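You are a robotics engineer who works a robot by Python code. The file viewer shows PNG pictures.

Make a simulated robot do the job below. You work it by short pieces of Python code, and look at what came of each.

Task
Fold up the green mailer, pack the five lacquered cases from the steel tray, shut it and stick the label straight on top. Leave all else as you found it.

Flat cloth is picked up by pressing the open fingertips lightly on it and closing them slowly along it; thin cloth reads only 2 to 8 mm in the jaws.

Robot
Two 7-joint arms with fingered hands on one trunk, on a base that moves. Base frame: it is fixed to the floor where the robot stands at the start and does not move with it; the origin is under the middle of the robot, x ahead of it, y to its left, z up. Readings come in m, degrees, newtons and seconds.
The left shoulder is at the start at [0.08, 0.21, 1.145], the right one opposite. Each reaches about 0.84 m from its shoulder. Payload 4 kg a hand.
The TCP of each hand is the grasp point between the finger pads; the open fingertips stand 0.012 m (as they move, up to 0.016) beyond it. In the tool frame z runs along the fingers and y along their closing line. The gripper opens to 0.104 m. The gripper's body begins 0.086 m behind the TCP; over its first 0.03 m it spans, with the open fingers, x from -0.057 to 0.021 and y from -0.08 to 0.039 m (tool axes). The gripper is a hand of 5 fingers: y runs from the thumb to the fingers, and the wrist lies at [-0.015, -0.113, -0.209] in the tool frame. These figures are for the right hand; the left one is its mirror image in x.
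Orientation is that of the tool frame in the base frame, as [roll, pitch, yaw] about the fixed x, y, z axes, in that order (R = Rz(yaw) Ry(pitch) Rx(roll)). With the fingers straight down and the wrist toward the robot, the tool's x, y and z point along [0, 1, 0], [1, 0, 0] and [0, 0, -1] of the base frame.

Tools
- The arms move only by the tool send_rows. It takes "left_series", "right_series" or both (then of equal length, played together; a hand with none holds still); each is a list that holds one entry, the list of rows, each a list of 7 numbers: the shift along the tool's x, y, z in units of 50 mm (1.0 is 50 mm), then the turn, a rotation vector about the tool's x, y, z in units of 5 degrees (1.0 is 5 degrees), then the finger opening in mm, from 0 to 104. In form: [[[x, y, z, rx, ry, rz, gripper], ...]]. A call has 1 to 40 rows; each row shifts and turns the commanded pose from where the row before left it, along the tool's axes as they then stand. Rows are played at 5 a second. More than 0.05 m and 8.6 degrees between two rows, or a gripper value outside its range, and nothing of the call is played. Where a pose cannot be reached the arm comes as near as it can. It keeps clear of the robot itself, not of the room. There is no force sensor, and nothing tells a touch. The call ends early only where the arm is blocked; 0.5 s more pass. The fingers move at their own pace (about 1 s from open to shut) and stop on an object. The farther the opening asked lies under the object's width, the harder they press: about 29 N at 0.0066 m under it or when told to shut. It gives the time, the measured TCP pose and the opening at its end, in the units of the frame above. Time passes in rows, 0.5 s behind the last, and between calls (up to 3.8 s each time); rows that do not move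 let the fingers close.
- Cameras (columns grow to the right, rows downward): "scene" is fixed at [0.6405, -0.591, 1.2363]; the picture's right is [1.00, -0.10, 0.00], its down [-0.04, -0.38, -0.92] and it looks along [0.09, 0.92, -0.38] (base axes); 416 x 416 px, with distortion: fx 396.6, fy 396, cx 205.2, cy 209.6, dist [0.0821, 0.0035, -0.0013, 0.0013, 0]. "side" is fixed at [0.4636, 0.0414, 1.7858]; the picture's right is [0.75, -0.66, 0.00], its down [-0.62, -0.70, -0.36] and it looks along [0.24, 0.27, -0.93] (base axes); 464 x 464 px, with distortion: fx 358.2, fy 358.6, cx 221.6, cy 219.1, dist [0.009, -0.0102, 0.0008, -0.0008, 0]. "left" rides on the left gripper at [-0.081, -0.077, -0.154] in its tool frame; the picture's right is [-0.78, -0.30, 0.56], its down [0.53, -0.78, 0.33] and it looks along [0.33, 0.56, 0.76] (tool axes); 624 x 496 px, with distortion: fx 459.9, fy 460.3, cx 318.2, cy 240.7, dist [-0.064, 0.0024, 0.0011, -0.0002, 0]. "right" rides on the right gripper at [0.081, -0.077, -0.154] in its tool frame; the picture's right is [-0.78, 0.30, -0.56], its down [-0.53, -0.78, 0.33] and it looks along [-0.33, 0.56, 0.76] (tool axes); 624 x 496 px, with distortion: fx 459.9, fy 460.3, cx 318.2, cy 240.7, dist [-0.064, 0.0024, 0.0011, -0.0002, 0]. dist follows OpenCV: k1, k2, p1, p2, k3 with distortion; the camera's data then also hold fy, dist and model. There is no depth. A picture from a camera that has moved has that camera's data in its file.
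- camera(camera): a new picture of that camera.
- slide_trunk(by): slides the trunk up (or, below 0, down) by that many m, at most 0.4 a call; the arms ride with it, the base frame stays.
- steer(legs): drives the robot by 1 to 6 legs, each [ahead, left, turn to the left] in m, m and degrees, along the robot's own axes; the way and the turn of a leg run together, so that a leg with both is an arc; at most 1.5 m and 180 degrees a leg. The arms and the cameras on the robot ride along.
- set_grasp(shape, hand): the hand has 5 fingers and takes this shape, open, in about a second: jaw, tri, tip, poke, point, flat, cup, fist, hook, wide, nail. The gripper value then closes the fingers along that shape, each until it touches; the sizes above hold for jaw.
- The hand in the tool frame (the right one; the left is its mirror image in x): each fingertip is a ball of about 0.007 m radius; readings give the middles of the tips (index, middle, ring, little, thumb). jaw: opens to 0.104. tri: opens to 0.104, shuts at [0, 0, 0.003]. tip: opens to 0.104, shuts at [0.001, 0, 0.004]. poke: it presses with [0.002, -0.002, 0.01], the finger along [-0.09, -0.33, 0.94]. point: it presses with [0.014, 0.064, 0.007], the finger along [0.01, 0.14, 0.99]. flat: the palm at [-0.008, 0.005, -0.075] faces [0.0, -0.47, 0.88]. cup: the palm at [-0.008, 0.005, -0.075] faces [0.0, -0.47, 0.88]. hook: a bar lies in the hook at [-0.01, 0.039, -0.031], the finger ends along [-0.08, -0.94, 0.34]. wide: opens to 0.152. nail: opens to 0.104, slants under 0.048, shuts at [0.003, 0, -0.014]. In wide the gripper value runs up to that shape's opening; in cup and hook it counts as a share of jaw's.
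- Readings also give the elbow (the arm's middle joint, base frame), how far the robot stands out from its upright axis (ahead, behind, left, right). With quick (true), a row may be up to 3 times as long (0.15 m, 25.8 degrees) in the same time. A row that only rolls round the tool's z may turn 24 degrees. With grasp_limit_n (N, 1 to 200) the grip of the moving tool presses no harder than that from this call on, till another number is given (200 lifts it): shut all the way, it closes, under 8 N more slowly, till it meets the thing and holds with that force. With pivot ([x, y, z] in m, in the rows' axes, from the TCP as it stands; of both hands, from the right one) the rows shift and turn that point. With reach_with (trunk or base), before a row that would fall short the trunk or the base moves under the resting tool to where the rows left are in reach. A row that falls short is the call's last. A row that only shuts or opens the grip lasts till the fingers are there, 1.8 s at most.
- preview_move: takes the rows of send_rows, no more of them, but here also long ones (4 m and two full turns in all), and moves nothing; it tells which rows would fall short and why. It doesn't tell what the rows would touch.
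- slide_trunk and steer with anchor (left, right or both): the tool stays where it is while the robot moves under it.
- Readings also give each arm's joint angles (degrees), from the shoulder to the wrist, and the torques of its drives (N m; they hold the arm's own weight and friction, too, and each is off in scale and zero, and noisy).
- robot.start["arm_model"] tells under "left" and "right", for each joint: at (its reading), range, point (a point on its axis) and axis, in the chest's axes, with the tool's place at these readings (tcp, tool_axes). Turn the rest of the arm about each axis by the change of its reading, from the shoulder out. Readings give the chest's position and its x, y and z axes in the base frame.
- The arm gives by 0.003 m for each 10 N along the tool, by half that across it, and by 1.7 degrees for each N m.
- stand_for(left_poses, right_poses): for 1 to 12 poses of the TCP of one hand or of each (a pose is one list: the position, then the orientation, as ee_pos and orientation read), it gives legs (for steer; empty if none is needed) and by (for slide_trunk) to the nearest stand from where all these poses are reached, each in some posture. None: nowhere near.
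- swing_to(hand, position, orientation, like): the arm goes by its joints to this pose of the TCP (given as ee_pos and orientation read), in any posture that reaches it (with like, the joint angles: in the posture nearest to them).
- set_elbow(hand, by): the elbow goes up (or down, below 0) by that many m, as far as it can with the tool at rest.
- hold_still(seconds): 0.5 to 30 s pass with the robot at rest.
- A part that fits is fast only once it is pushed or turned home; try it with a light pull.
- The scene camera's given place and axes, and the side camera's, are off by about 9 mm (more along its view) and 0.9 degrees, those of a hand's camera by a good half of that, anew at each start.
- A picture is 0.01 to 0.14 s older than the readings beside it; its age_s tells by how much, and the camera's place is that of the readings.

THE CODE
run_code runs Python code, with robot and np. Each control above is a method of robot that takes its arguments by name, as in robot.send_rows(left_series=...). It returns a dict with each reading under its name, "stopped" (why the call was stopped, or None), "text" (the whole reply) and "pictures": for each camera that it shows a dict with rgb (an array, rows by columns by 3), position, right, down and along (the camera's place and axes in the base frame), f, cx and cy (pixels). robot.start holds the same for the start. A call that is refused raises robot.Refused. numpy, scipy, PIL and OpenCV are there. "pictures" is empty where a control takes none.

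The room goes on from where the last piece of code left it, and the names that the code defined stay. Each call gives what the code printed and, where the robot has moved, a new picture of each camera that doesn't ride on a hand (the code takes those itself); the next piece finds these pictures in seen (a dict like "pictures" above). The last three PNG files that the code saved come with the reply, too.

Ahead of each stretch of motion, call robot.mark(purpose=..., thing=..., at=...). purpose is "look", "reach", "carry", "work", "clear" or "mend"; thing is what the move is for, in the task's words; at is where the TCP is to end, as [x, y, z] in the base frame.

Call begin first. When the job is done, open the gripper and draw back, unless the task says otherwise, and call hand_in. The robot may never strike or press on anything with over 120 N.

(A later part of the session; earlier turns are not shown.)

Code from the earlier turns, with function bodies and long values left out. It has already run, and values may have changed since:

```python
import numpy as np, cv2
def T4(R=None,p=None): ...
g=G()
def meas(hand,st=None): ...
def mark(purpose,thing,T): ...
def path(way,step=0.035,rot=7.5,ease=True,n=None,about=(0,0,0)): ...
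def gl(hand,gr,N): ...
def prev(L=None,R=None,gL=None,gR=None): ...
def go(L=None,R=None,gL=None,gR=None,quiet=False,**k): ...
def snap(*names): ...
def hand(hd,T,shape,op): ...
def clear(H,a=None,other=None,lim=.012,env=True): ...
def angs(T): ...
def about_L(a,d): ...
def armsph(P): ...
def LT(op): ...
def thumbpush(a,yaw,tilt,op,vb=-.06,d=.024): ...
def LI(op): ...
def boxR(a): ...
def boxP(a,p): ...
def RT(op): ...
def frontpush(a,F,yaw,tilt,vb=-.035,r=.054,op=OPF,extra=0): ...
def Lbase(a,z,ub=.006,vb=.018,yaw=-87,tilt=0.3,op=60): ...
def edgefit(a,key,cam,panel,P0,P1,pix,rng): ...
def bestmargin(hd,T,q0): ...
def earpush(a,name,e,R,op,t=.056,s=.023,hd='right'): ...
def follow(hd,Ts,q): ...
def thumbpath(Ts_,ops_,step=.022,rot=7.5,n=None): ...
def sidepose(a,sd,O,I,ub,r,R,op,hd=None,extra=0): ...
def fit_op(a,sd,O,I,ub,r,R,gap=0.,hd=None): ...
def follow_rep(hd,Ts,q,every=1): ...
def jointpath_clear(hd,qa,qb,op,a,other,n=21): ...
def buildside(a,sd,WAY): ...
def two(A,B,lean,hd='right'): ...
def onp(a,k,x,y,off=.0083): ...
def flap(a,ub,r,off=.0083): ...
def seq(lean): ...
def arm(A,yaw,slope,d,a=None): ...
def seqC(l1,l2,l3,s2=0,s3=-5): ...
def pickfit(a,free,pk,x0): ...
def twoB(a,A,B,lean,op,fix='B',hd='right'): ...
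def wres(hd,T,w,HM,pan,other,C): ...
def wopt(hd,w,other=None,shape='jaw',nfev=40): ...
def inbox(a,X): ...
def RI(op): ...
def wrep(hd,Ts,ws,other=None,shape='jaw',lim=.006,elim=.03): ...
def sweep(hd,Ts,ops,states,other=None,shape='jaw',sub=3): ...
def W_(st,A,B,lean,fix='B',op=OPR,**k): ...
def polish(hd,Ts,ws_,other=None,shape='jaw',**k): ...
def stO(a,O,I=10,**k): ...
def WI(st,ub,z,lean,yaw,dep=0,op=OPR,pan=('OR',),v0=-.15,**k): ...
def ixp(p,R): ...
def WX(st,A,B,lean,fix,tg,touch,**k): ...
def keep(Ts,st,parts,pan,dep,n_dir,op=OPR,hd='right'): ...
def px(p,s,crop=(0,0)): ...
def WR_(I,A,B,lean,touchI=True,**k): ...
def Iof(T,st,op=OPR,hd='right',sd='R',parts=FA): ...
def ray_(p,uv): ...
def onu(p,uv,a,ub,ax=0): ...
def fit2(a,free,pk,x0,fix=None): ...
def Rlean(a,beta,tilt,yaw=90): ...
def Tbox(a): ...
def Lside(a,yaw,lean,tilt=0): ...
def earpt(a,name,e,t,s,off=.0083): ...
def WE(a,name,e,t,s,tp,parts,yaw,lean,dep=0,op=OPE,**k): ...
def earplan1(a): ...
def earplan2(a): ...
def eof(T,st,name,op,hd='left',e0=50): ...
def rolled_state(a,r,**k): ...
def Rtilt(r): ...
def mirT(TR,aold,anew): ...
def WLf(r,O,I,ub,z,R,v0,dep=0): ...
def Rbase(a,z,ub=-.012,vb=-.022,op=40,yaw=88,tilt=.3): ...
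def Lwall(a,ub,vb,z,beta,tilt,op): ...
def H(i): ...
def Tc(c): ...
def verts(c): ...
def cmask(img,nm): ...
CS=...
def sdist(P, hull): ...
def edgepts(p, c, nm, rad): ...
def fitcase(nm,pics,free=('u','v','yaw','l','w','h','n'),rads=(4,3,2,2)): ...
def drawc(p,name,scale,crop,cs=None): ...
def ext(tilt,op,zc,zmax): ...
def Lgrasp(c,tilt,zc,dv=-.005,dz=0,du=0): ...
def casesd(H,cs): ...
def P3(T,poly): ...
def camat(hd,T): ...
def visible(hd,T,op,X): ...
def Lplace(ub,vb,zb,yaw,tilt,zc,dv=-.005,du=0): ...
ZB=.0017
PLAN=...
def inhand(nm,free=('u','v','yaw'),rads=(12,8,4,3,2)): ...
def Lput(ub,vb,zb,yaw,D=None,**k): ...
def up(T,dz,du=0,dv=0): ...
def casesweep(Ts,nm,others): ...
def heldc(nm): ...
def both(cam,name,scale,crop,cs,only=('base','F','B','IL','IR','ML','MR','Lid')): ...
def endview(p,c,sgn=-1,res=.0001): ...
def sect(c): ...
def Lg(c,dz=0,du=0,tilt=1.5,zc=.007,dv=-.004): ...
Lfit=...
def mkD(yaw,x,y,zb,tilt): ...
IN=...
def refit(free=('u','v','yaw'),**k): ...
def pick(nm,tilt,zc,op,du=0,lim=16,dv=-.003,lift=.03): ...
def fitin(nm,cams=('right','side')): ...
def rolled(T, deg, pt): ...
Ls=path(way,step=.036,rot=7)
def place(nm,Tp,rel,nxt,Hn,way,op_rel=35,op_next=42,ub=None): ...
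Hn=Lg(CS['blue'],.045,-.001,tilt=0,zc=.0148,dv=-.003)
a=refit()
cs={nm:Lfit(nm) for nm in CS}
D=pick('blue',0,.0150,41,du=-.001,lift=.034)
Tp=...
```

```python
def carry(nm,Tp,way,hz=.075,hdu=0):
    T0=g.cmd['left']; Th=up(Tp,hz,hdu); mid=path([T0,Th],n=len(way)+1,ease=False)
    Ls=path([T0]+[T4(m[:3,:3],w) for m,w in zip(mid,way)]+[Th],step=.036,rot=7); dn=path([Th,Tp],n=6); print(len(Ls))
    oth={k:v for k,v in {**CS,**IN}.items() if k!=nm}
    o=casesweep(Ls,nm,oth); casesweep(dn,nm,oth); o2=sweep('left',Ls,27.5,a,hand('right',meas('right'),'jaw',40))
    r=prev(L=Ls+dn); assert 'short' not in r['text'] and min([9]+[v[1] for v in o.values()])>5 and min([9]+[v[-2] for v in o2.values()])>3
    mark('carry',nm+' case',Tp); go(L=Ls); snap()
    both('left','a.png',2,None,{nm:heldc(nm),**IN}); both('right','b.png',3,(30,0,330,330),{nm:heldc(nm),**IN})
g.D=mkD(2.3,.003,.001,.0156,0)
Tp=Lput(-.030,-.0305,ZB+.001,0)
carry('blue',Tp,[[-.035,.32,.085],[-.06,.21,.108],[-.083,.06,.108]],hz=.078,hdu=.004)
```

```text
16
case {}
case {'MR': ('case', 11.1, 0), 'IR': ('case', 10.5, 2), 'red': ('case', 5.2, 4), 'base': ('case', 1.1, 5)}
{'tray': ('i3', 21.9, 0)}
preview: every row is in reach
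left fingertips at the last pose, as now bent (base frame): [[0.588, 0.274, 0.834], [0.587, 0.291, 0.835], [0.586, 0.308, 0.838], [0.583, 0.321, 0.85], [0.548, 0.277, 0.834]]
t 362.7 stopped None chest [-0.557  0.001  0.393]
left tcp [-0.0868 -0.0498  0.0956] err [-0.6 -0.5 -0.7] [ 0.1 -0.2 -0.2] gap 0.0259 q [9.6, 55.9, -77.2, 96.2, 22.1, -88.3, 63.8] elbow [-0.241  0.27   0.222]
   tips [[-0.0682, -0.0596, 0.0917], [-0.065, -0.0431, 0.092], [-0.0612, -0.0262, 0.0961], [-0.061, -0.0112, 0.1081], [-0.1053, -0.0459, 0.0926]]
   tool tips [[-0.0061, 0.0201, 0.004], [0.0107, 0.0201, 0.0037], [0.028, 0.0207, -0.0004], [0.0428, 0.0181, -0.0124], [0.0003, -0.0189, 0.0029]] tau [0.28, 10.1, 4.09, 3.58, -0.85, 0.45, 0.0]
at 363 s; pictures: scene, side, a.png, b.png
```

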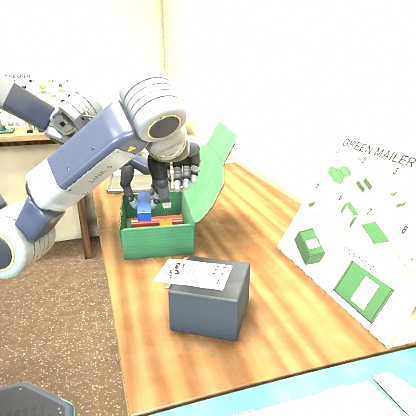

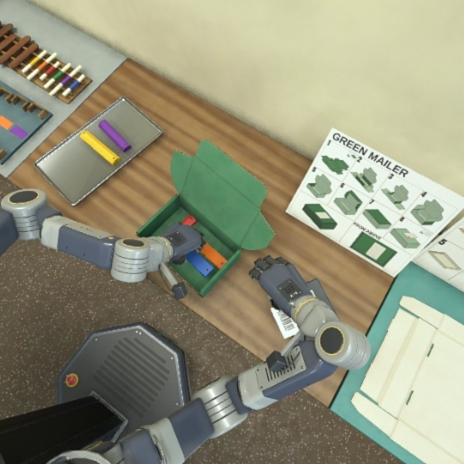

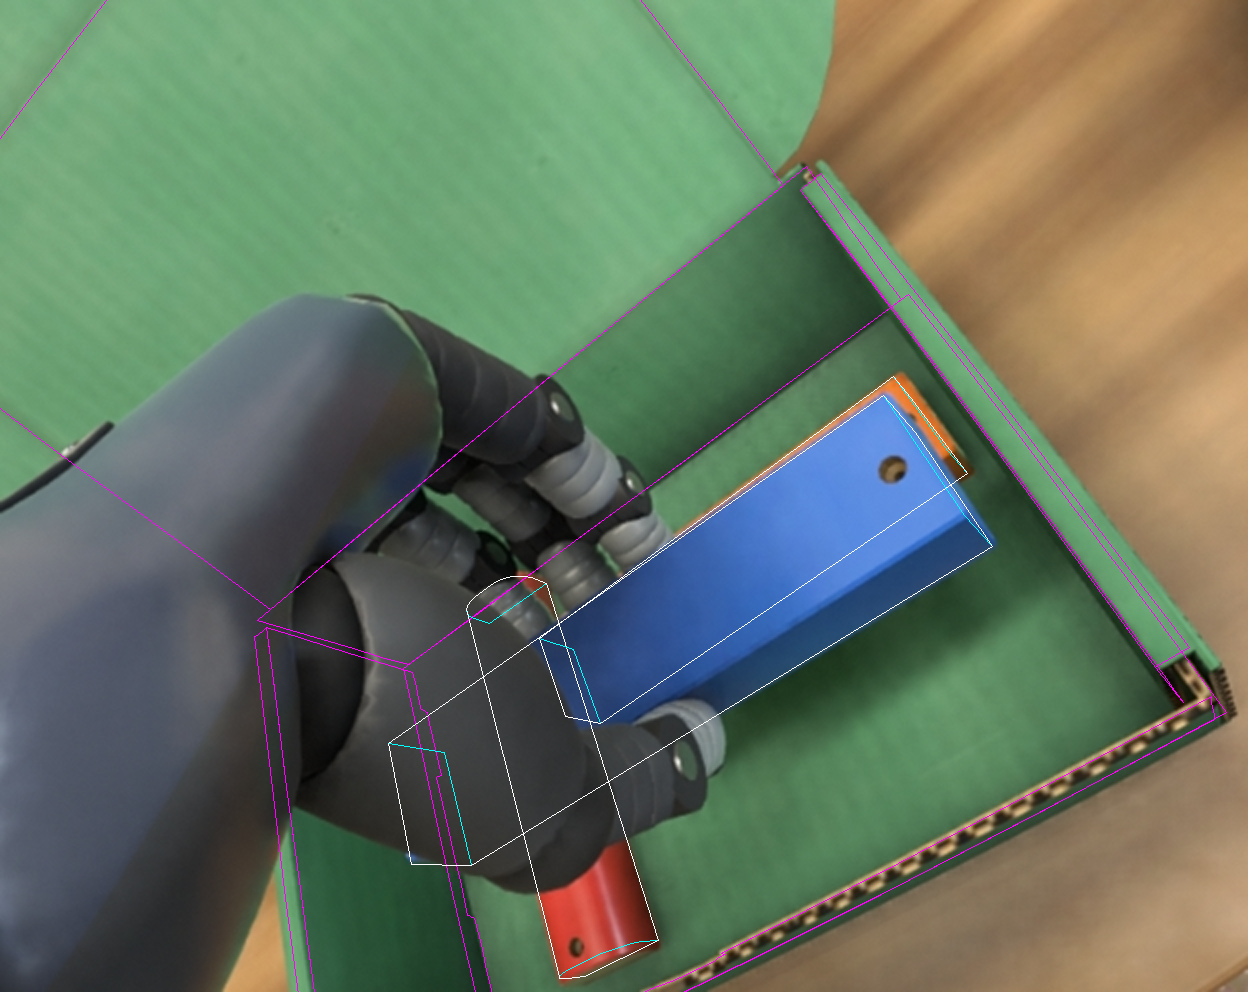

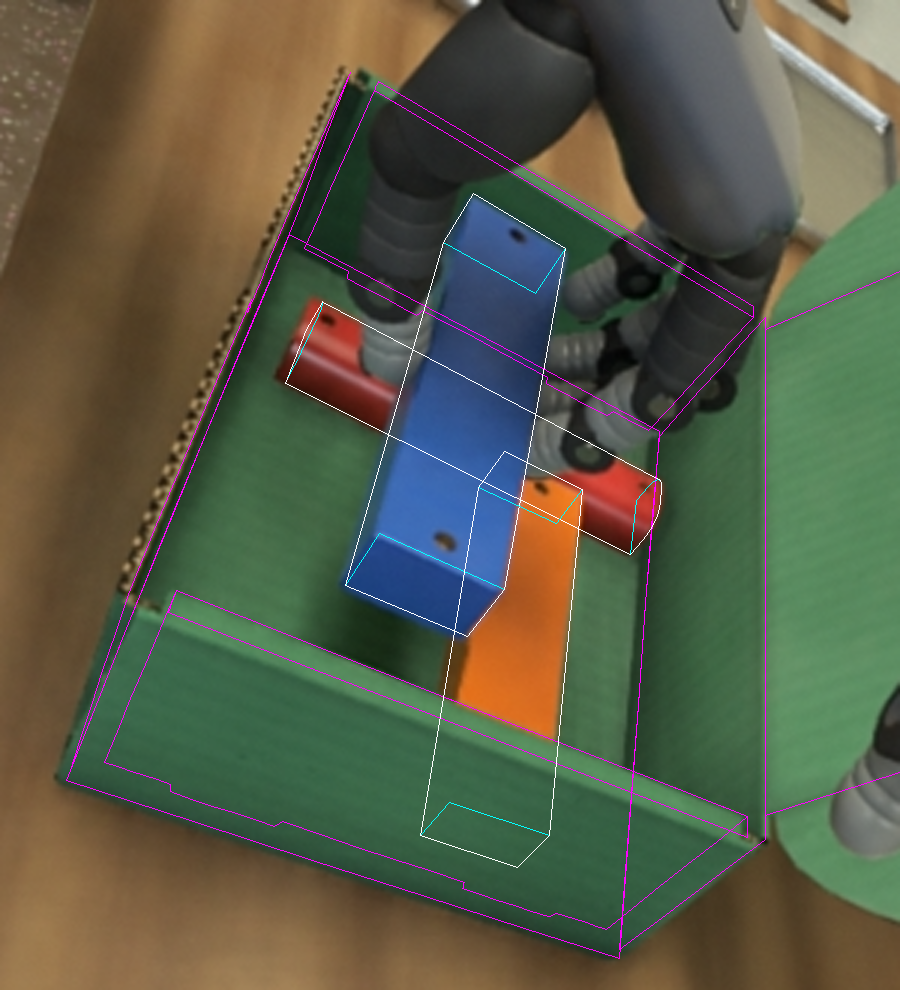

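```python
for nm in CS: CS[nm]['z']=.0033
CS['yellow'].update(u=.0475,v=.4005,yaw=-6.6)
for op,du in((37,-.001),(38,-.002),(40,-.003)): print(op,du,casesd(hand('left',Lg(CS['yellow'],0,du,2,.0075,-.003),'jaw',op),{k:CS[k] for k in('yellow','purple')}))
Hn=Lg(CS['yellow'],.048,-.002,tilt=2,zc=.0075,dv=-.003)
def place(nm,Tp,rel,nxt,Hn,way,op_rel=35,op_next=42,updu=0,zU=.088):
    T0=g.cmd['left']; dn=path([T0,up(Tp,.03,updu),up(Tp,.008),Tp],n=6); Tr=up(Tp,rel[2],rel[0],rel[1]); Tr1=up(Tp,rel[2]/2,rel[0]/2,rel[1]/2)
    U=up(Tr,zU-Tr[2,3],updu*2); mid=path([U,Hn],n=len(way)+1,ease=False)
    tr=path([Tr,up(Tr,.014),up(Tr,.032,updu),U]+[T4(m[:3,:3],w) for m,w in zip(mid,way)]+[Hn],step=.04,rot=8)
    L1=dn+[Tp,Tr1,Tr]; g1=[12]*7+[op_rel-4,op_rel]; g2=[op_rel]*4+[op_next]
    print(len(L1),len(tr),'rel',clear(hand('left',Tr,'jaw',op_rel),a,lim=.008,env=False),casesd(hand('left',Tr,'jaw',op_rel),IN))
    o=sweep('left',tr[2:],gl('left',g2,len(tr))[2:],a,hand('right',meas('right'),'jaw',40))
    r=prev(L=L1+tr,gL=g1+g2); assert 'short' not in r['text'] and min([9]+[v[-2] for v in o.values()])>0
    mark('carry',nm+' case',Tp); go(L=L1,gL=g1)
    T=Tp@g.D; IN[nm]=dict(CS.pop(nm),u=T[0,3],v=T[1,3],z=PLAN[nm]['zb'],yaw=np.degrees(np.arctan2(T[1,0],T[0,0])))
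    mark('reach',nxt,Hn); go(L=tr,gL=g2); snap()
place('blue',Tp,np.array([-.001,0,0]),'yellow case',Hn,[[-.065,.09,.104],[-.01,.27,.09]],op_rel=35,op_next=38,updu=.002)
a=refit(); IN['orange']=fitin('orange'); IN['blue']=fitin('blue'); cs={nm:Lfit(nm) for nm in CS}
drawc(g.pics['left'],'a.png',2,None,cs); both('right','b.png',3,(30,0,330,330),IN)
```

```text
37 -0.001 {'yellow': ('i3', 3.0), 'purple': ('m2', 3.7)}
38 -0.002 {'yellow': ('i3', 2.5), 'purple': ('m2', 4.2)}
40 -0.003 {'yellow': ('m3', 2.5), 'purple': ('m2', 4.3)}
9 16 rel {'base': ('i3', 5.7), 'F': ('t0', 0.6)} {'orange': ('m2', -1.0)}
{'tray': ('t3', 25.2, 13)}
preview: every row is in reach
left fingertips at the last pose, as now bent (base frame): [[0.619, 0.741, 0.879], [0.617, 0.757, 0.88], [0.615, 0.775, 0.883], [0.611, 0.788, 0.895], [0.579, 0.743, 0.878]]
t 365.1 stopped None chest [-0.557  0.001  0.393]
left tcp [-0.0912 -0.0497  0.0155] err [ 0.  -0.4 -2.8] [ 0.1 -0.2 -0.2] gap 0.0337 q [12.2, 47.7, -84.5, 90.4, 13.8, -78.1, 66.0] elbow [-0.27   0.277  0.19 ]
   tips [[-0.0688, -0.0598, 0.012], [-0.066, -0.0439, 0.0126], [-0.0632, -0.0269, 0.0151], [-0.0607, -0.013, 0.0279], [-0.115, -0.0458, 0.0129]]
   tool tips [[-0.0057, 0.0239, 0.0036], [0.0104, 0.0236, 0.003], [0.0277, 0.0232, 0.0005], [0.0418, 0.0231, -0.0122], [-0.0007, -0.0241, 0.0025]] tau [-0.19, 9.35, 3.78, 4.36, -0.62, 0.25, 0.01]
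t 369.3 stopped None chest [-0.558  0.002  0.394]
left tcp [0.0455 0.395  0.0593] err [ 0.4 -2.7 -3. ] [ 0.1 -0.  -0.3] gap 0.038 q [61.6, 60.2, -72.7, 68.2, 60.4, -54.2, -7.1] elbow [-0.374  0.449  0.238]
   tips [[0.0705, 0.386, 0.0562], [0.0726, 0.403, 0.0562], [0.0752, 0.4195, 0.0598], [0.0778, 0.4333, 0.0723], [0.0186, 0.3986, 0.0556]]
   tool tips [[-0.0059, 0.0258, 0.004], [0.0112, 0.0258, 0.004], [0.0279, 0.0265, 0.0005], [0.0419, 0.0279, -0.012], [0.0003, -0.0272, 0.0028]] tau [-0.21, 12.59, 4.41, 3.88, 0.01, 0.78, 0.03]
fit {'u': (-55.6, 0.1), 'v': (-22.3, 0.1), 'yaw': (-8.6, 0.0)} [('side', 446, 0.98), ('scene', 330, 1.0), ('right', 274, 0.32)]
orange in box [ 0.0335 -0.0311  0.0017] -0.7 [(69, 0.29), (60, 0.74)]
blue in box [-0.0289 -0.0294  0.0017] 0.2 [(86, 0.53), (54, 0.48)]
yellow {'u': 0.0497, 'v': 0.4013, 'yaw': -6.5573} model {'u': 0.0475, 'v': 0.4005, 'yaw': -6.6} [(226, 0.48)]
purple {'u': 0.1077, 'v': 0.3939, 'yaw': -12.8044} model {'u': 0.1055, 'v': 0.39, 'yaw': -13.0} [(147, 0.24)]
at 369 s; pictures: scene, side, a.png, b.png
```

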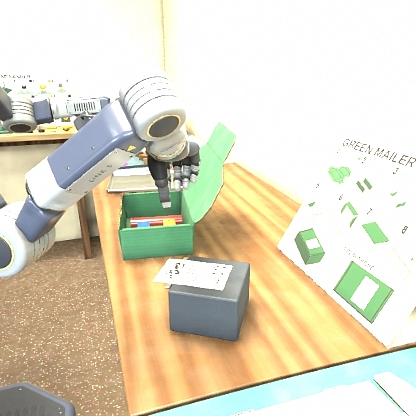

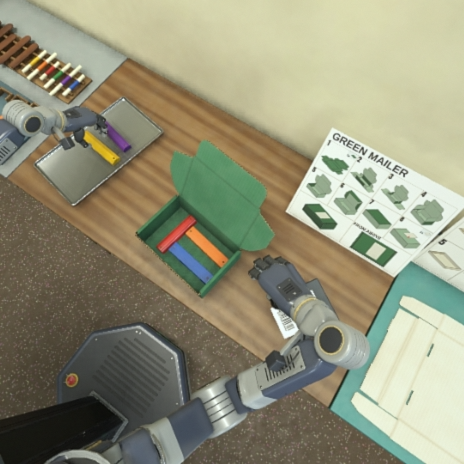

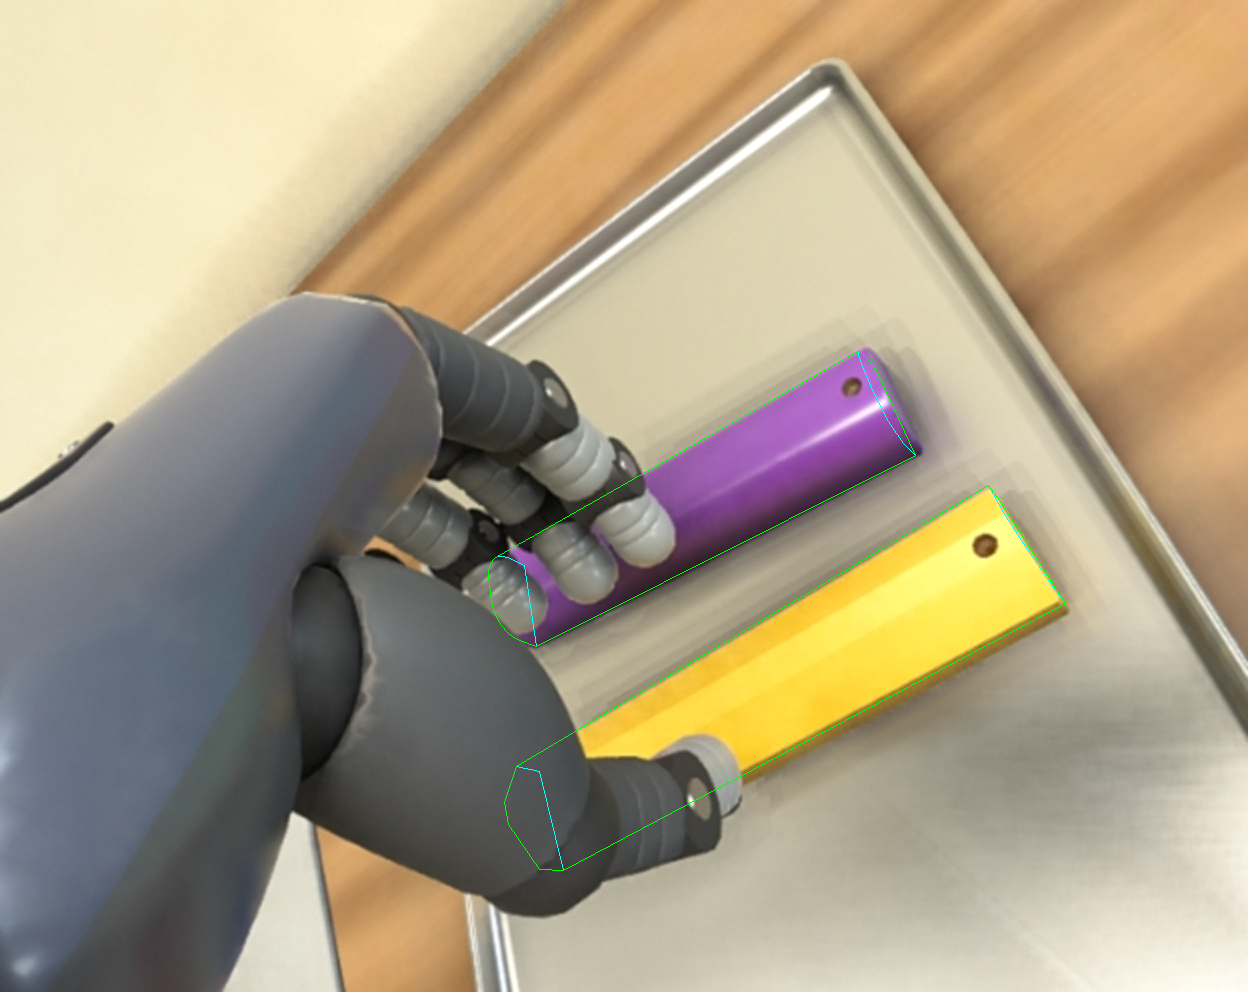

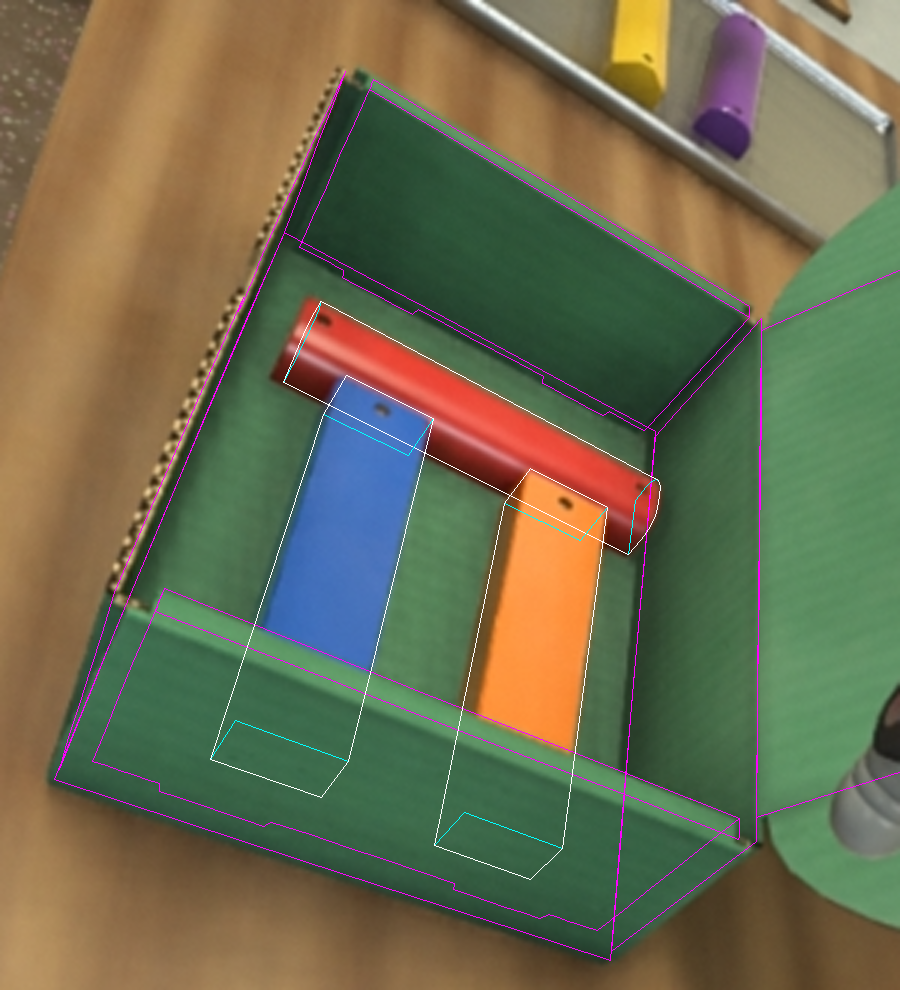

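```python
CS['yellow'].update(u=.0485,v=.401)
PLAN['yellow'].update(ub=.021,vb=.012,zb=ZB+.0187); PLAN['purple'].update(ub=-.032,vb=-.030,zb=ZB+.0187)
D=pick('yellow',2,.0070,38,du=-.0015,dv=-.001,lift=.034)
```

```text
clear {'yellow': ('i3', 3.0), 'purple': ('m2', 3.0)}
preview: every row is in reach
left fingertips at the last pose, as now bent (base frame): [[0.627, 0.745, 0.83], [0.626, 0.761, 0.83], [0.625, 0.778, 0.835], [0.624, 0.792, 0.847], [0.574, 0.745, 0.829]]
t 371.6 stopped None chest [-0.559  0.003  0.393]
left tcp [0.0484 0.3997 0.0145] err [ 0.1 -0.3  0.7] [0.1 0.1 0.3] gap 0.0286 q [59.8, 56.8, -74.0, 62.1, 60.2, -48.3, -10.6] elbow [-0.372  0.439  0.228]
   tips [[0.0677, 0.3905, 0.0116], [0.0705, 0.4077, 0.0116], [0.0727, 0.4239, 0.0152], [0.0715, 0.4392, 0.027], [0.0296, 0.4016, 0.0118]]
   tool tips [[-0.007, 0.0201, 0.0036], [0.0104, 0.021, 0.0036], [0.0267, 0.0215, 0.0001], [0.0418, 0.019, -0.0118], [-0.0002, -0.019, 0.0021]] tau [-0.62, 9.89, 2.8, 3.0, 0.04, 0.59, 0.03]
t 373.0 stopped None chest [-0.558  0.003  0.395]
left tcp [0.0479 0.3978 0.0469] err [-0.4 -2.3 -0.9] [-0.  -0.2  0.1] gap 0.0272 q [60.9, 58.9, -72.7, 66.2, 59.9, -52.5, -8.0] elbow [-0.372  0.443  0.234]
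   tips [[0.0682, 0.3898, 0.0434], [0.07, 0.4057, 0.0441], [0.0722, 0.4219, 0.0476], [0.0699, 0.4379, 0.0598], [0.029, 0.3997, 0.0441]]
   tool tips [[-0.0056, 0.021, 0.0043], [0.0104, 0.021, 0.0036], [0.0267, 0.0215, 0.0001], [0.0424, 0.0179, -0.0122], [-0.0002, -0.019, 0.0021]] tau [0.09, 13.36, 4.61, 3.7, 0.09, 0.89, 0.04]
yellow in hand {'u': 0.054, 'v': 0.3979, 'z': 0.0369, 'yaw': -7.7538} [(109, 0.5)]
[[-2.280e-02  9.997e-01  0.000e+00  8.000e-04]
 [ 9.990e-01  2.270e-02  3.840e-02  5.700e-03]
 [ 3.840e-02  9.000e-04 -9.993e-01  1.020e-02]
 [ 0.000e+00  0.000e+00  0.000e+00  1.000e+00]]
at 373 s; pictures: scene, side, a.png
```

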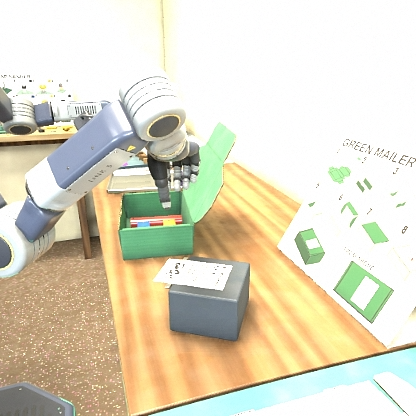

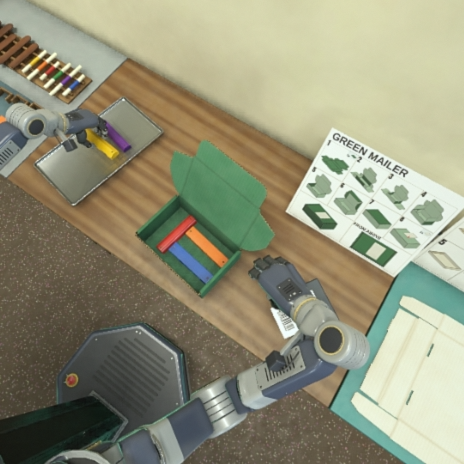

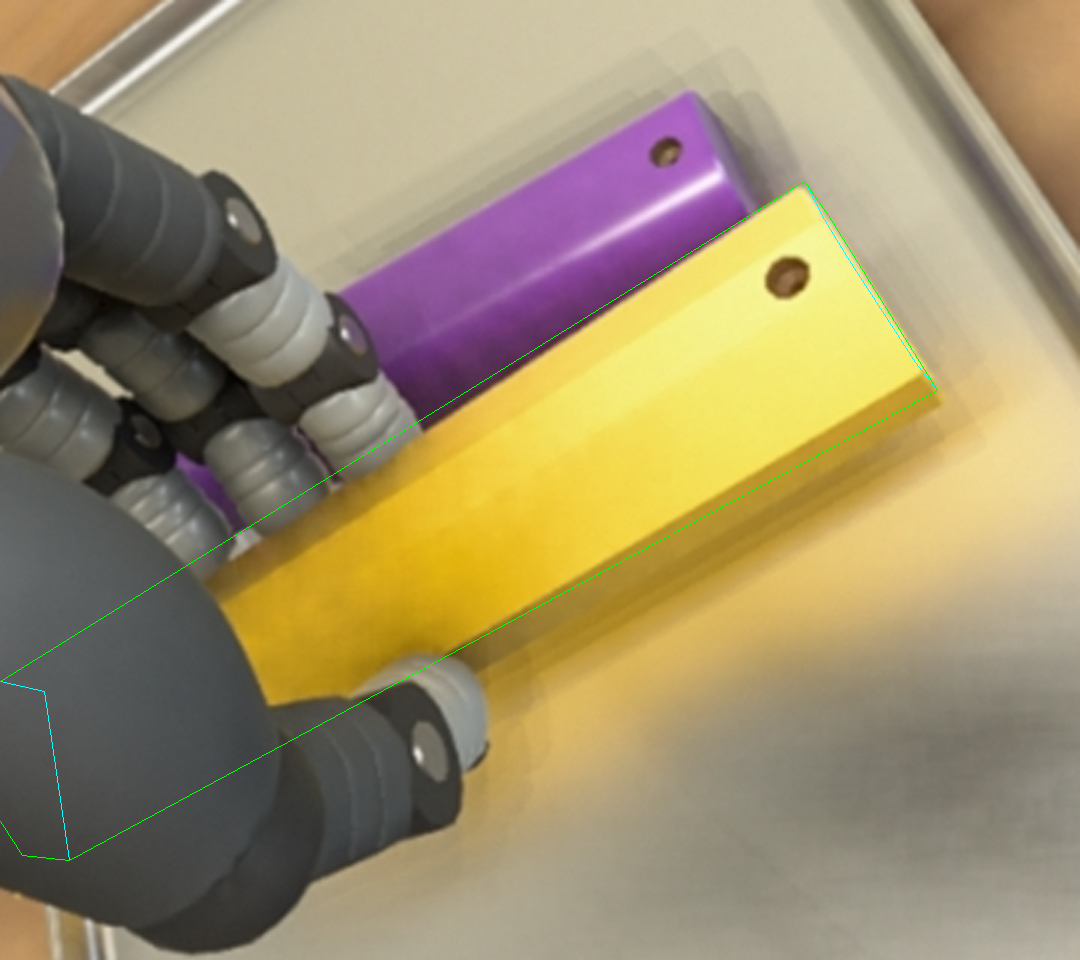

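```python
g.D=mkD(1.5,.001,.0005,.0112,2)
IN['red']=fitin('red')
Tp=Lput(.0205,.012,ZB+.0187+.0012,0); Tp=rolled(Tp,1.5,boxP(a,[.006,0,.02]))
print(angs(Tp),clear(hand('left',Tp,'jaw',27.5),a,lim=.008,env=False),casesd(hand('left',Tp,'jaw',27.5),IN),clear(hand('left',up(Tp,0,-.002),'jaw',35),a,lim=.008,env=False))
carry('yellow',Tp,[[.015,.325,.08],[-.025,.23,.104],[-.042,.10,.106]],hz=.06,hdu=-.006)
```

```text
red in box [0.0056 0.0579 0.0017] -91.2 [(103, 0.25), (46, 0.27)]
(-10, 3, 0) {'B': ('m1', 2.5), 'Lid': ('m1', 2.5)} {'red': ('r3', 11.7), 'orange': ('i3', 3.0), 'blue': ('t3', 7.8)} {'B': ('m1', 2.4), 'Lid': ('m1', 2.4)}
15
case {}
case {'red': ('case', 1.2, 5), 'orange': ('case', 2.0, 5)}
{'tray': ('t3', 16.3, 0)}
preview: every row is in reach
left fingertips at the last pose, as now bent (base frame): [[0.634, 0.321, 0.85], [0.633, 0.338, 0.85], [0.632, 0.354, 0.854], [0.627, 0.369, 0.866], [0.593, 0.325, 0.849]]
t 376.5 stopped None chest [-0.558  0.002  0.393]
left tcp [-0.0415 -0.0156  0.092 ] err [-0.1 -2.6 -1.1] [ 0.2 -0.1 -0. ] gap 0.0269 q [16.4, 55.3, -77.7, 93.9, 20.3, -80.9, 58.6] elbow [-0.254  0.301  0.218]
   tips [[-0.0216, -0.0249, 0.089], [-0.0188, -0.0091, 0.0898], [-0.0158, 0.0077, 0.0934], [-0.0172, 0.023, 0.1055], [-0.0601, -0.0125, 0.0887]]
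   tool tips [[-0.0056, 0.021, 0.0043], [0.0104, 0.021, 0.0036], [0.0275, 0.0212, 0.0001], [0.0424, 0.0179, -0.0122], [-0.0002, -0.019, 0.0021]] tau [0.32, 10.46, 4.15, 3.75, -0.88, 0.57, 0.02]
at 376 s; pictures: scene, side, a.png, b.png
```

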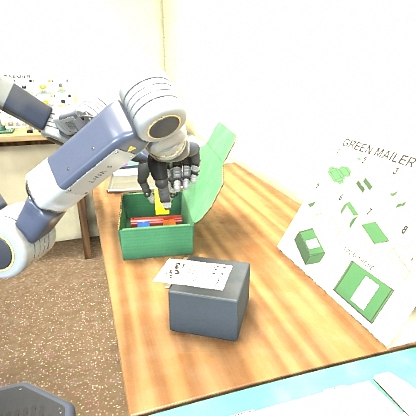

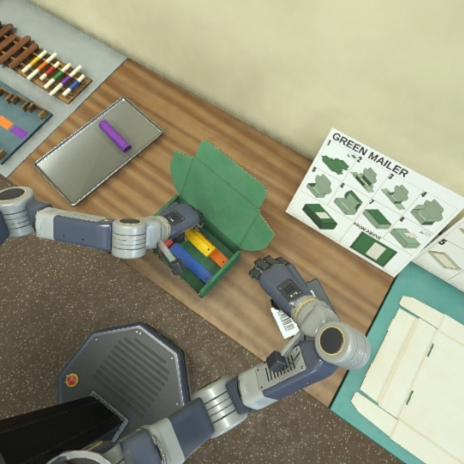

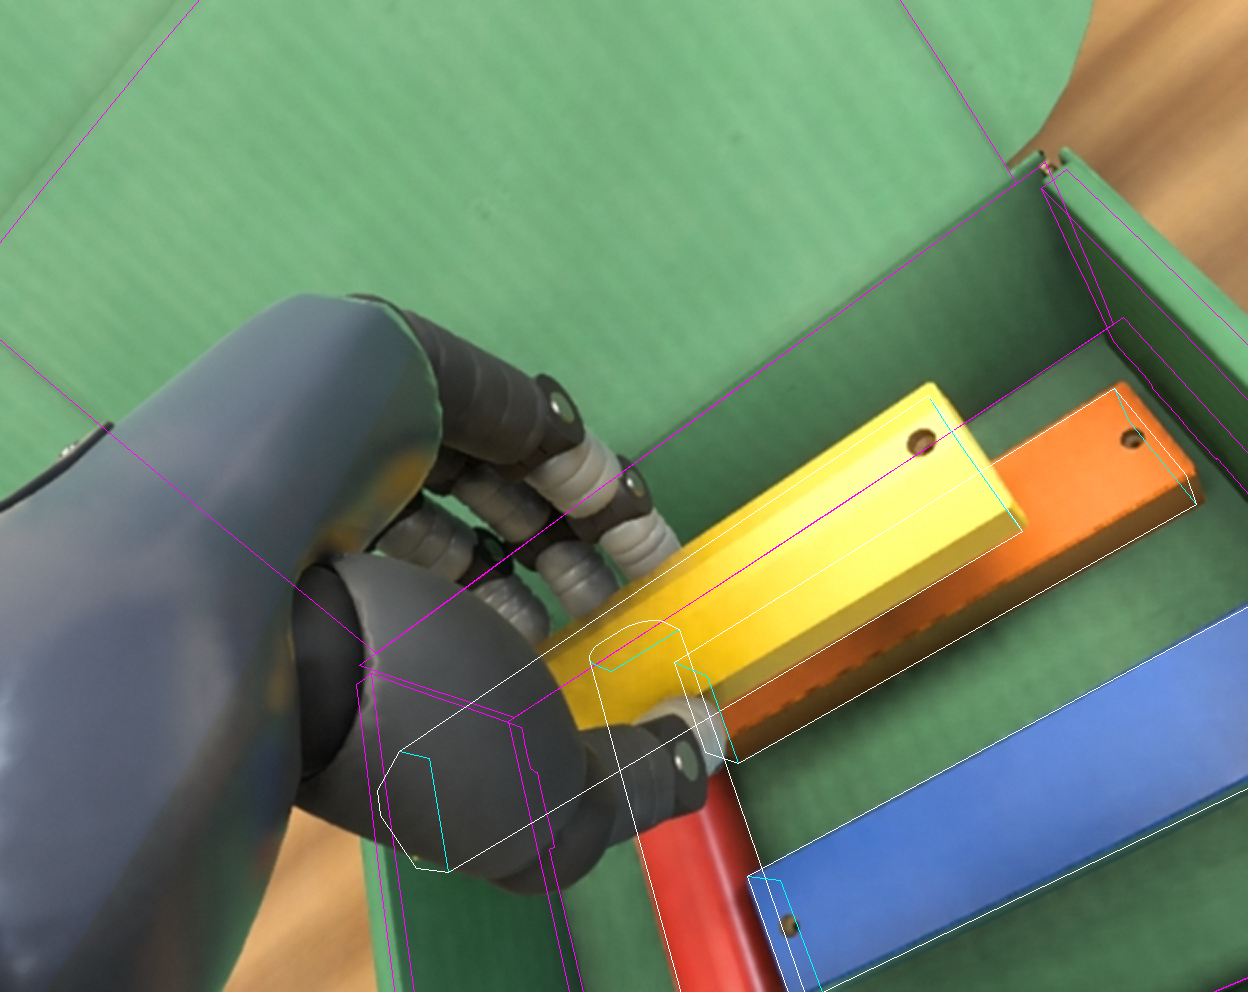

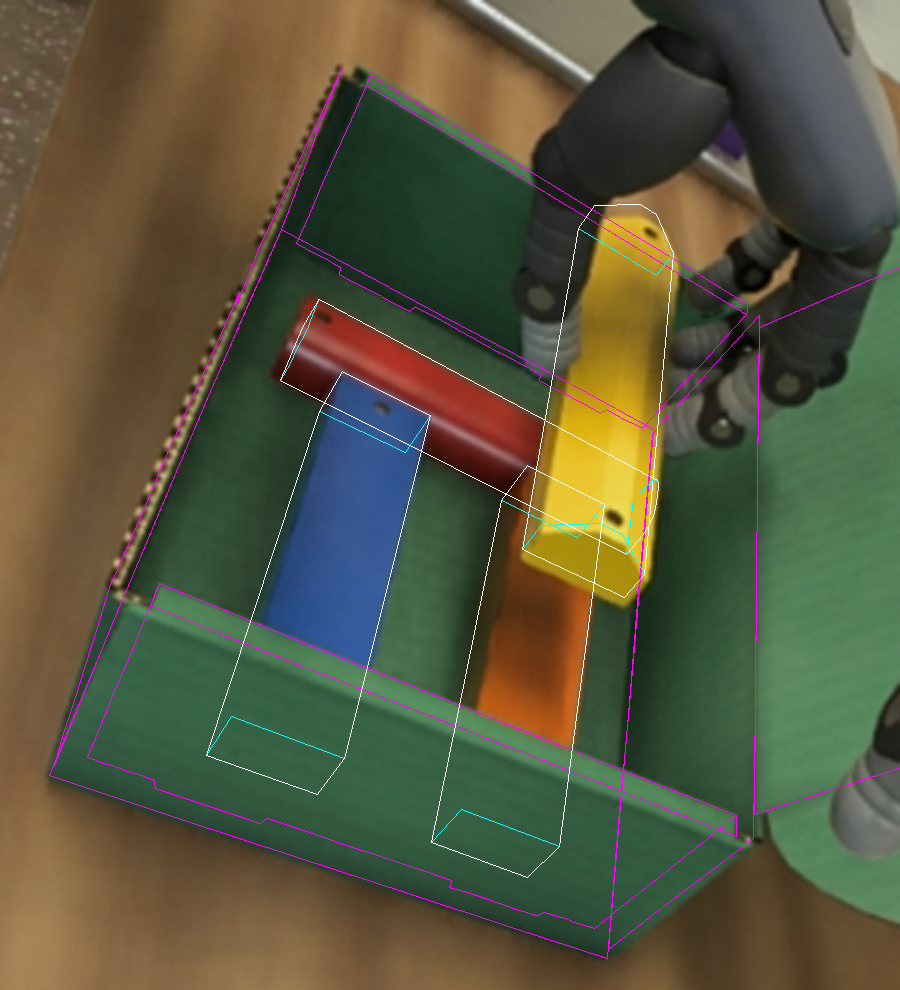

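```python
Tp=Lput(.022,.014,ZB+.0187+.0012,0); Tp=rolled(Tp,1.5,boxP(a,[.0075,0,.02]))
CS['purple'].update(u=.1065,v=.391,yaw=-12.9)
Hn=Lg(CS['purple'],.048,0,tilt=2,zc=.007,dv=-.002)
place('yellow',Tp,np.array([-.0015,0,.0005]),'purple case',Hn,[[-.04,.11,.104],[-.015,.24,.098],[.055,.335,.082]],op_rel=35,op_next=42,updu=-.002,zU=.09)
a=refit(); IN['yellow']=fitin('yellow'); cs={nm:Lfit(nm) for nm in CS}
drawc(g.pics['left'],'a.png',1.5,None,cs); both('right','b.png',3,(30,0,330,330),IN)
```

```text
9 16 rel {'B': ('m1', 0.5), 'Lid': ('m1', 0.5)} {'red': ('r3', 11.4), 'orange': ('i3', 3.7), 'blue': ('t3', 5.2)}
{'tray': ('t3', 24.6, 13)}
preview: every row is in reach
left fingertips at the last pose, as now bent (base frame): [[0.68, 0.744, 0.879], [0.68, 0.761, 0.879], [0.68, 0.778, 0.883], [0.677, 0.792, 0.895], [0.64, 0.75, 0.879]]
t 379.2 stopped None chest [-0.558  0.002  0.394]
left tcp [-0.0348 -0.0139  0.0324] err [ 0.3 -2.6 -1.2] [ 0.1 -0.2 -0.1] gap 0.0352 q [18.1, 49.9, -82.4, 87.9, 14.9, -71.9, 59.6] elbow [-0.271  0.3    0.198]
   tips [[-0.011, -0.0247, 0.0295], [-0.0092, -0.0072, 0.0308], [-0.0058, 0.0096, 0.0343], [-0.0056, 0.0239, 0.0457], [-0.0576, -0.0092, 0.0297]]
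   tool tips [[-0.0064, 0.0251, 0.0045], [0.0111, 0.0239, 0.0032], [0.0283, 0.0245, -0.0002], [0.0424, 0.0229, -0.0117], [0.0005, -0.0234, 0.0012]] tau [-0.07, 10.21, 3.95, 3.42, -0.82, 0.49, 0.01]
t 382.9 stopped None chest [-0.557  0.003  0.393]
left tcp [0.1058 0.3874 0.0616] err [-0.1 -1.7 -0.2] [-0.1 -0.2  0.1] gap 0.0417 q [47.9, 65.6, -67.8, 48.3, 71.1, -51.6, -21.7] elbow [-0.314  0.426  0.259]
   tips [[0.1329, 0.3755, 0.0585], [0.1364, 0.3909, 0.0582], [0.1396, 0.4066, 0.0625], [0.1452, 0.4222, 0.075], [0.0781, 0.3935, 0.0575]]
   tool tips [[-0.0056, 0.0289, 0.0042], [0.0102, 0.0289, 0.0045], [0.0262, 0.0287, 0.0002], [0.0427, 0.0312, -0.0123], [-0.0002, -0.0285, 0.003]] tau [-0.06, 15.38, 3.69, 3.39, 0.18, 0.9, -0.01]
fit {'u': (-55.0, 0.1), 'v': (-21.8, 0.2), 'yaw': (-8.7, 0.0)} [('side', 445, 1.0), ('scene', 331, 1.0), ('right', 275, 0.41)]
yellow in box [0.022  0.02   0.0204] -1.4 [(56, 0.33), (43, 0.97)]
purple {'u': 0.1046, 'v': 0.3919, 'yaw': -12.5699} model {'u': 0.1065, 'v': 0.391, 'yaw': -12.9} [(209, 0.24)]
at 383 s; pictures: scene, side, a.png, b.png
```

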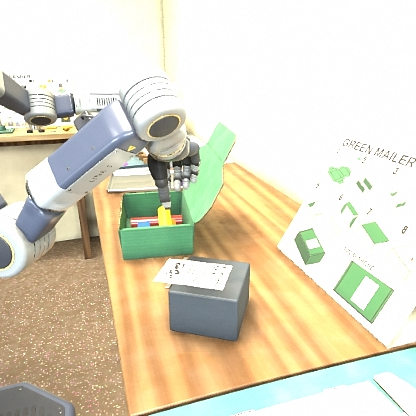

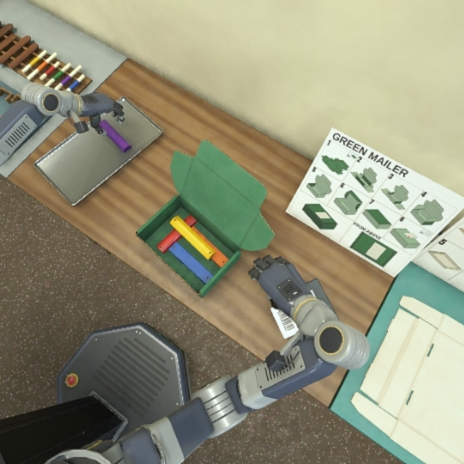

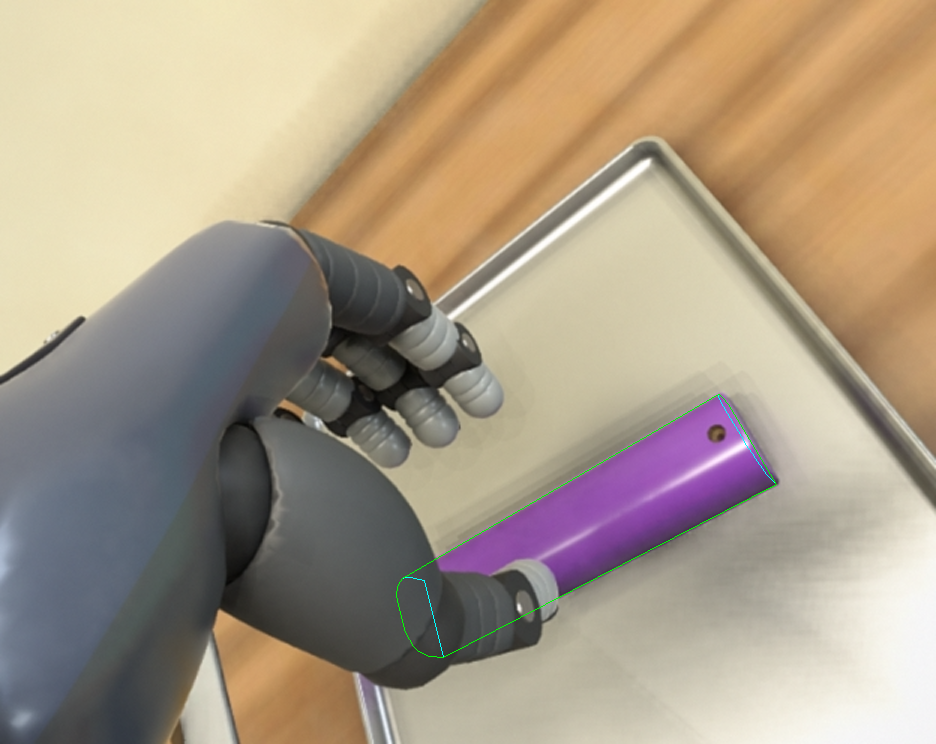

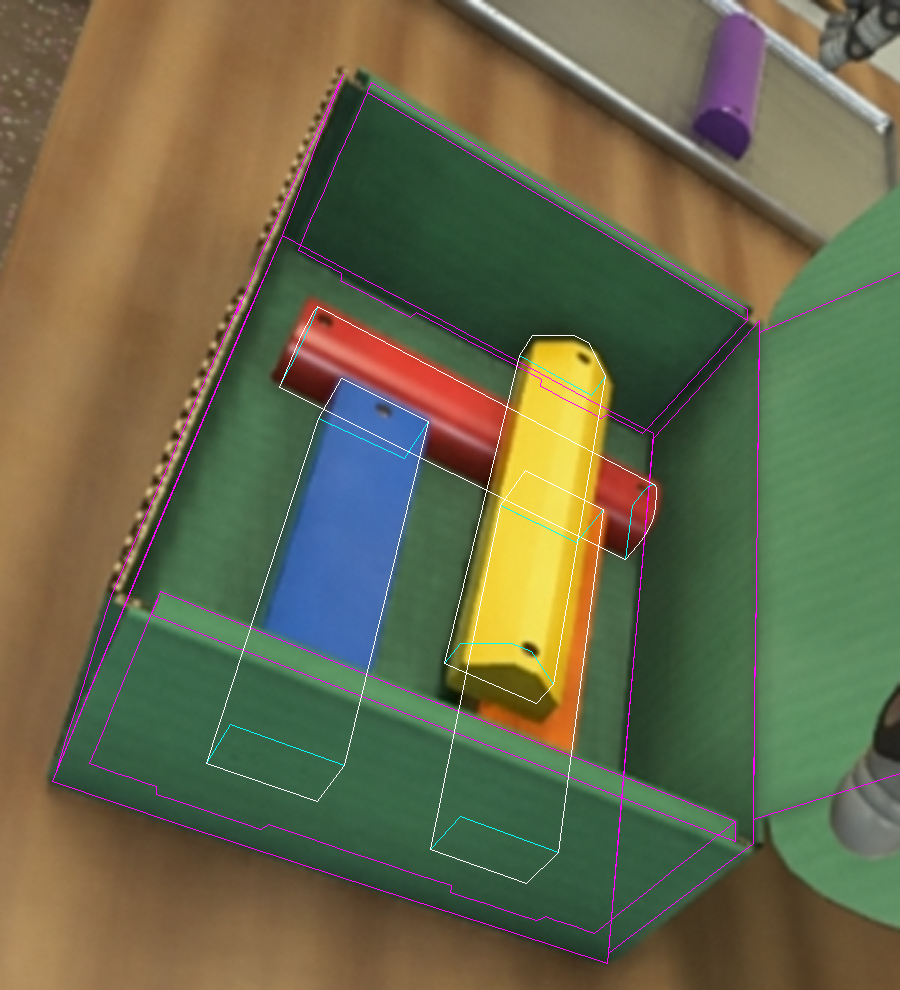

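```python
IN['yellow'].update(u=IN['yellow']['u']+.0015,v=IN['yellow']['v']-.005)
CS['purple'].update(u=.1052,v=.391,yaw=-12.7)
D=pick('purple',2,.0055,42,du=0,dv=-.001,lift=.036)
```

```text
clear {'purple': ('m3', 6.5)}
preview: every row is in reach
left fingertips at the last pose, as now bent (base frame): [[0.686, 0.745, 0.829], [0.686, 0.762, 0.829], [0.687, 0.778, 0.833], [0.688, 0.794, 0.846], [0.629, 0.75, 0.828]]
t 385.7 stopped None chest [-0.558  0.003  0.395]
left tcp [0.1051 0.3892 0.0142] err [ 0.2 -0.8  1.9] [ 0.4 -0.2 -0.3] gap 0.029 q [45.9, 62.0, -68.3, 42.5, 72.4, -46.3, -27.1] elbow [-0.308  0.414  0.248]
   tips [[0.1242, 0.3787, 0.0109], [0.1277, 0.3952, 0.0118], [0.1319, 0.4123, 0.0148], [0.1332, 0.4255, 0.0276], [0.0872, 0.3931, 0.0117]]
   tool tips [[-0.006, 0.0208, 0.004], [0.0109, 0.0206, 0.0032], [0.0285, 0.0209, 0.0004], [0.0417, 0.0197, -0.0124], [-0.0002, -0.0184, 0.0018]] tau [-1.02, 11.58, 1.95, 2.13, 0.15, 0.22, 0.03]
t 387.0 stopped None chest [-0.558  0.003  0.394]
left tcp [0.1055 0.3883 0.0475] err [ 0.6 -1.7 -0.8] [ 0.3 -0.2 -0.2] gap 0.0279 q [47.7, 64.2, -67.9, 47.2, 70.7, -50.1, -23.0] elbow [-0.313  0.423  0.258]
   tips [[0.1246, 0.3778, 0.0442], [0.1281, 0.3943, 0.0451], [0.1315, 0.4111, 0.0484], [0.1335, 0.4246, 0.0608], [0.0887, 0.3921, 0.0454]]
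   tool tips [[-0.006, 0.0208, 0.004], [0.0109, 0.0206, 0.0032], [0.028, 0.0203, 0.0], [0.0417, 0.0197, -0.0124], [0.0, -0.0173, 0.0015]] tau [-0.11, 15.16, 4.1, 3.5, 0.34, 0.78, -0.02]
purple in hand {'u': 0.1069, 'v': 0.3893, 'z': 0.0378, 'yaw': -11.4356} [(142, 0.25)]
[[ 2.470e-02  9.997e-01  5.200e-03  1.200e-03]
 [ 9.990e-01 -2.490e-02  3.660e-02  8.000e-04]
 [ 3.680e-02  4.300e-03 -9.993e-01  9.700e-03]
 [ 0.000e+00  0.000e+00  0.000e+00  1.000e+00]]
at 387 s; pictures: scene, side, a.png
```

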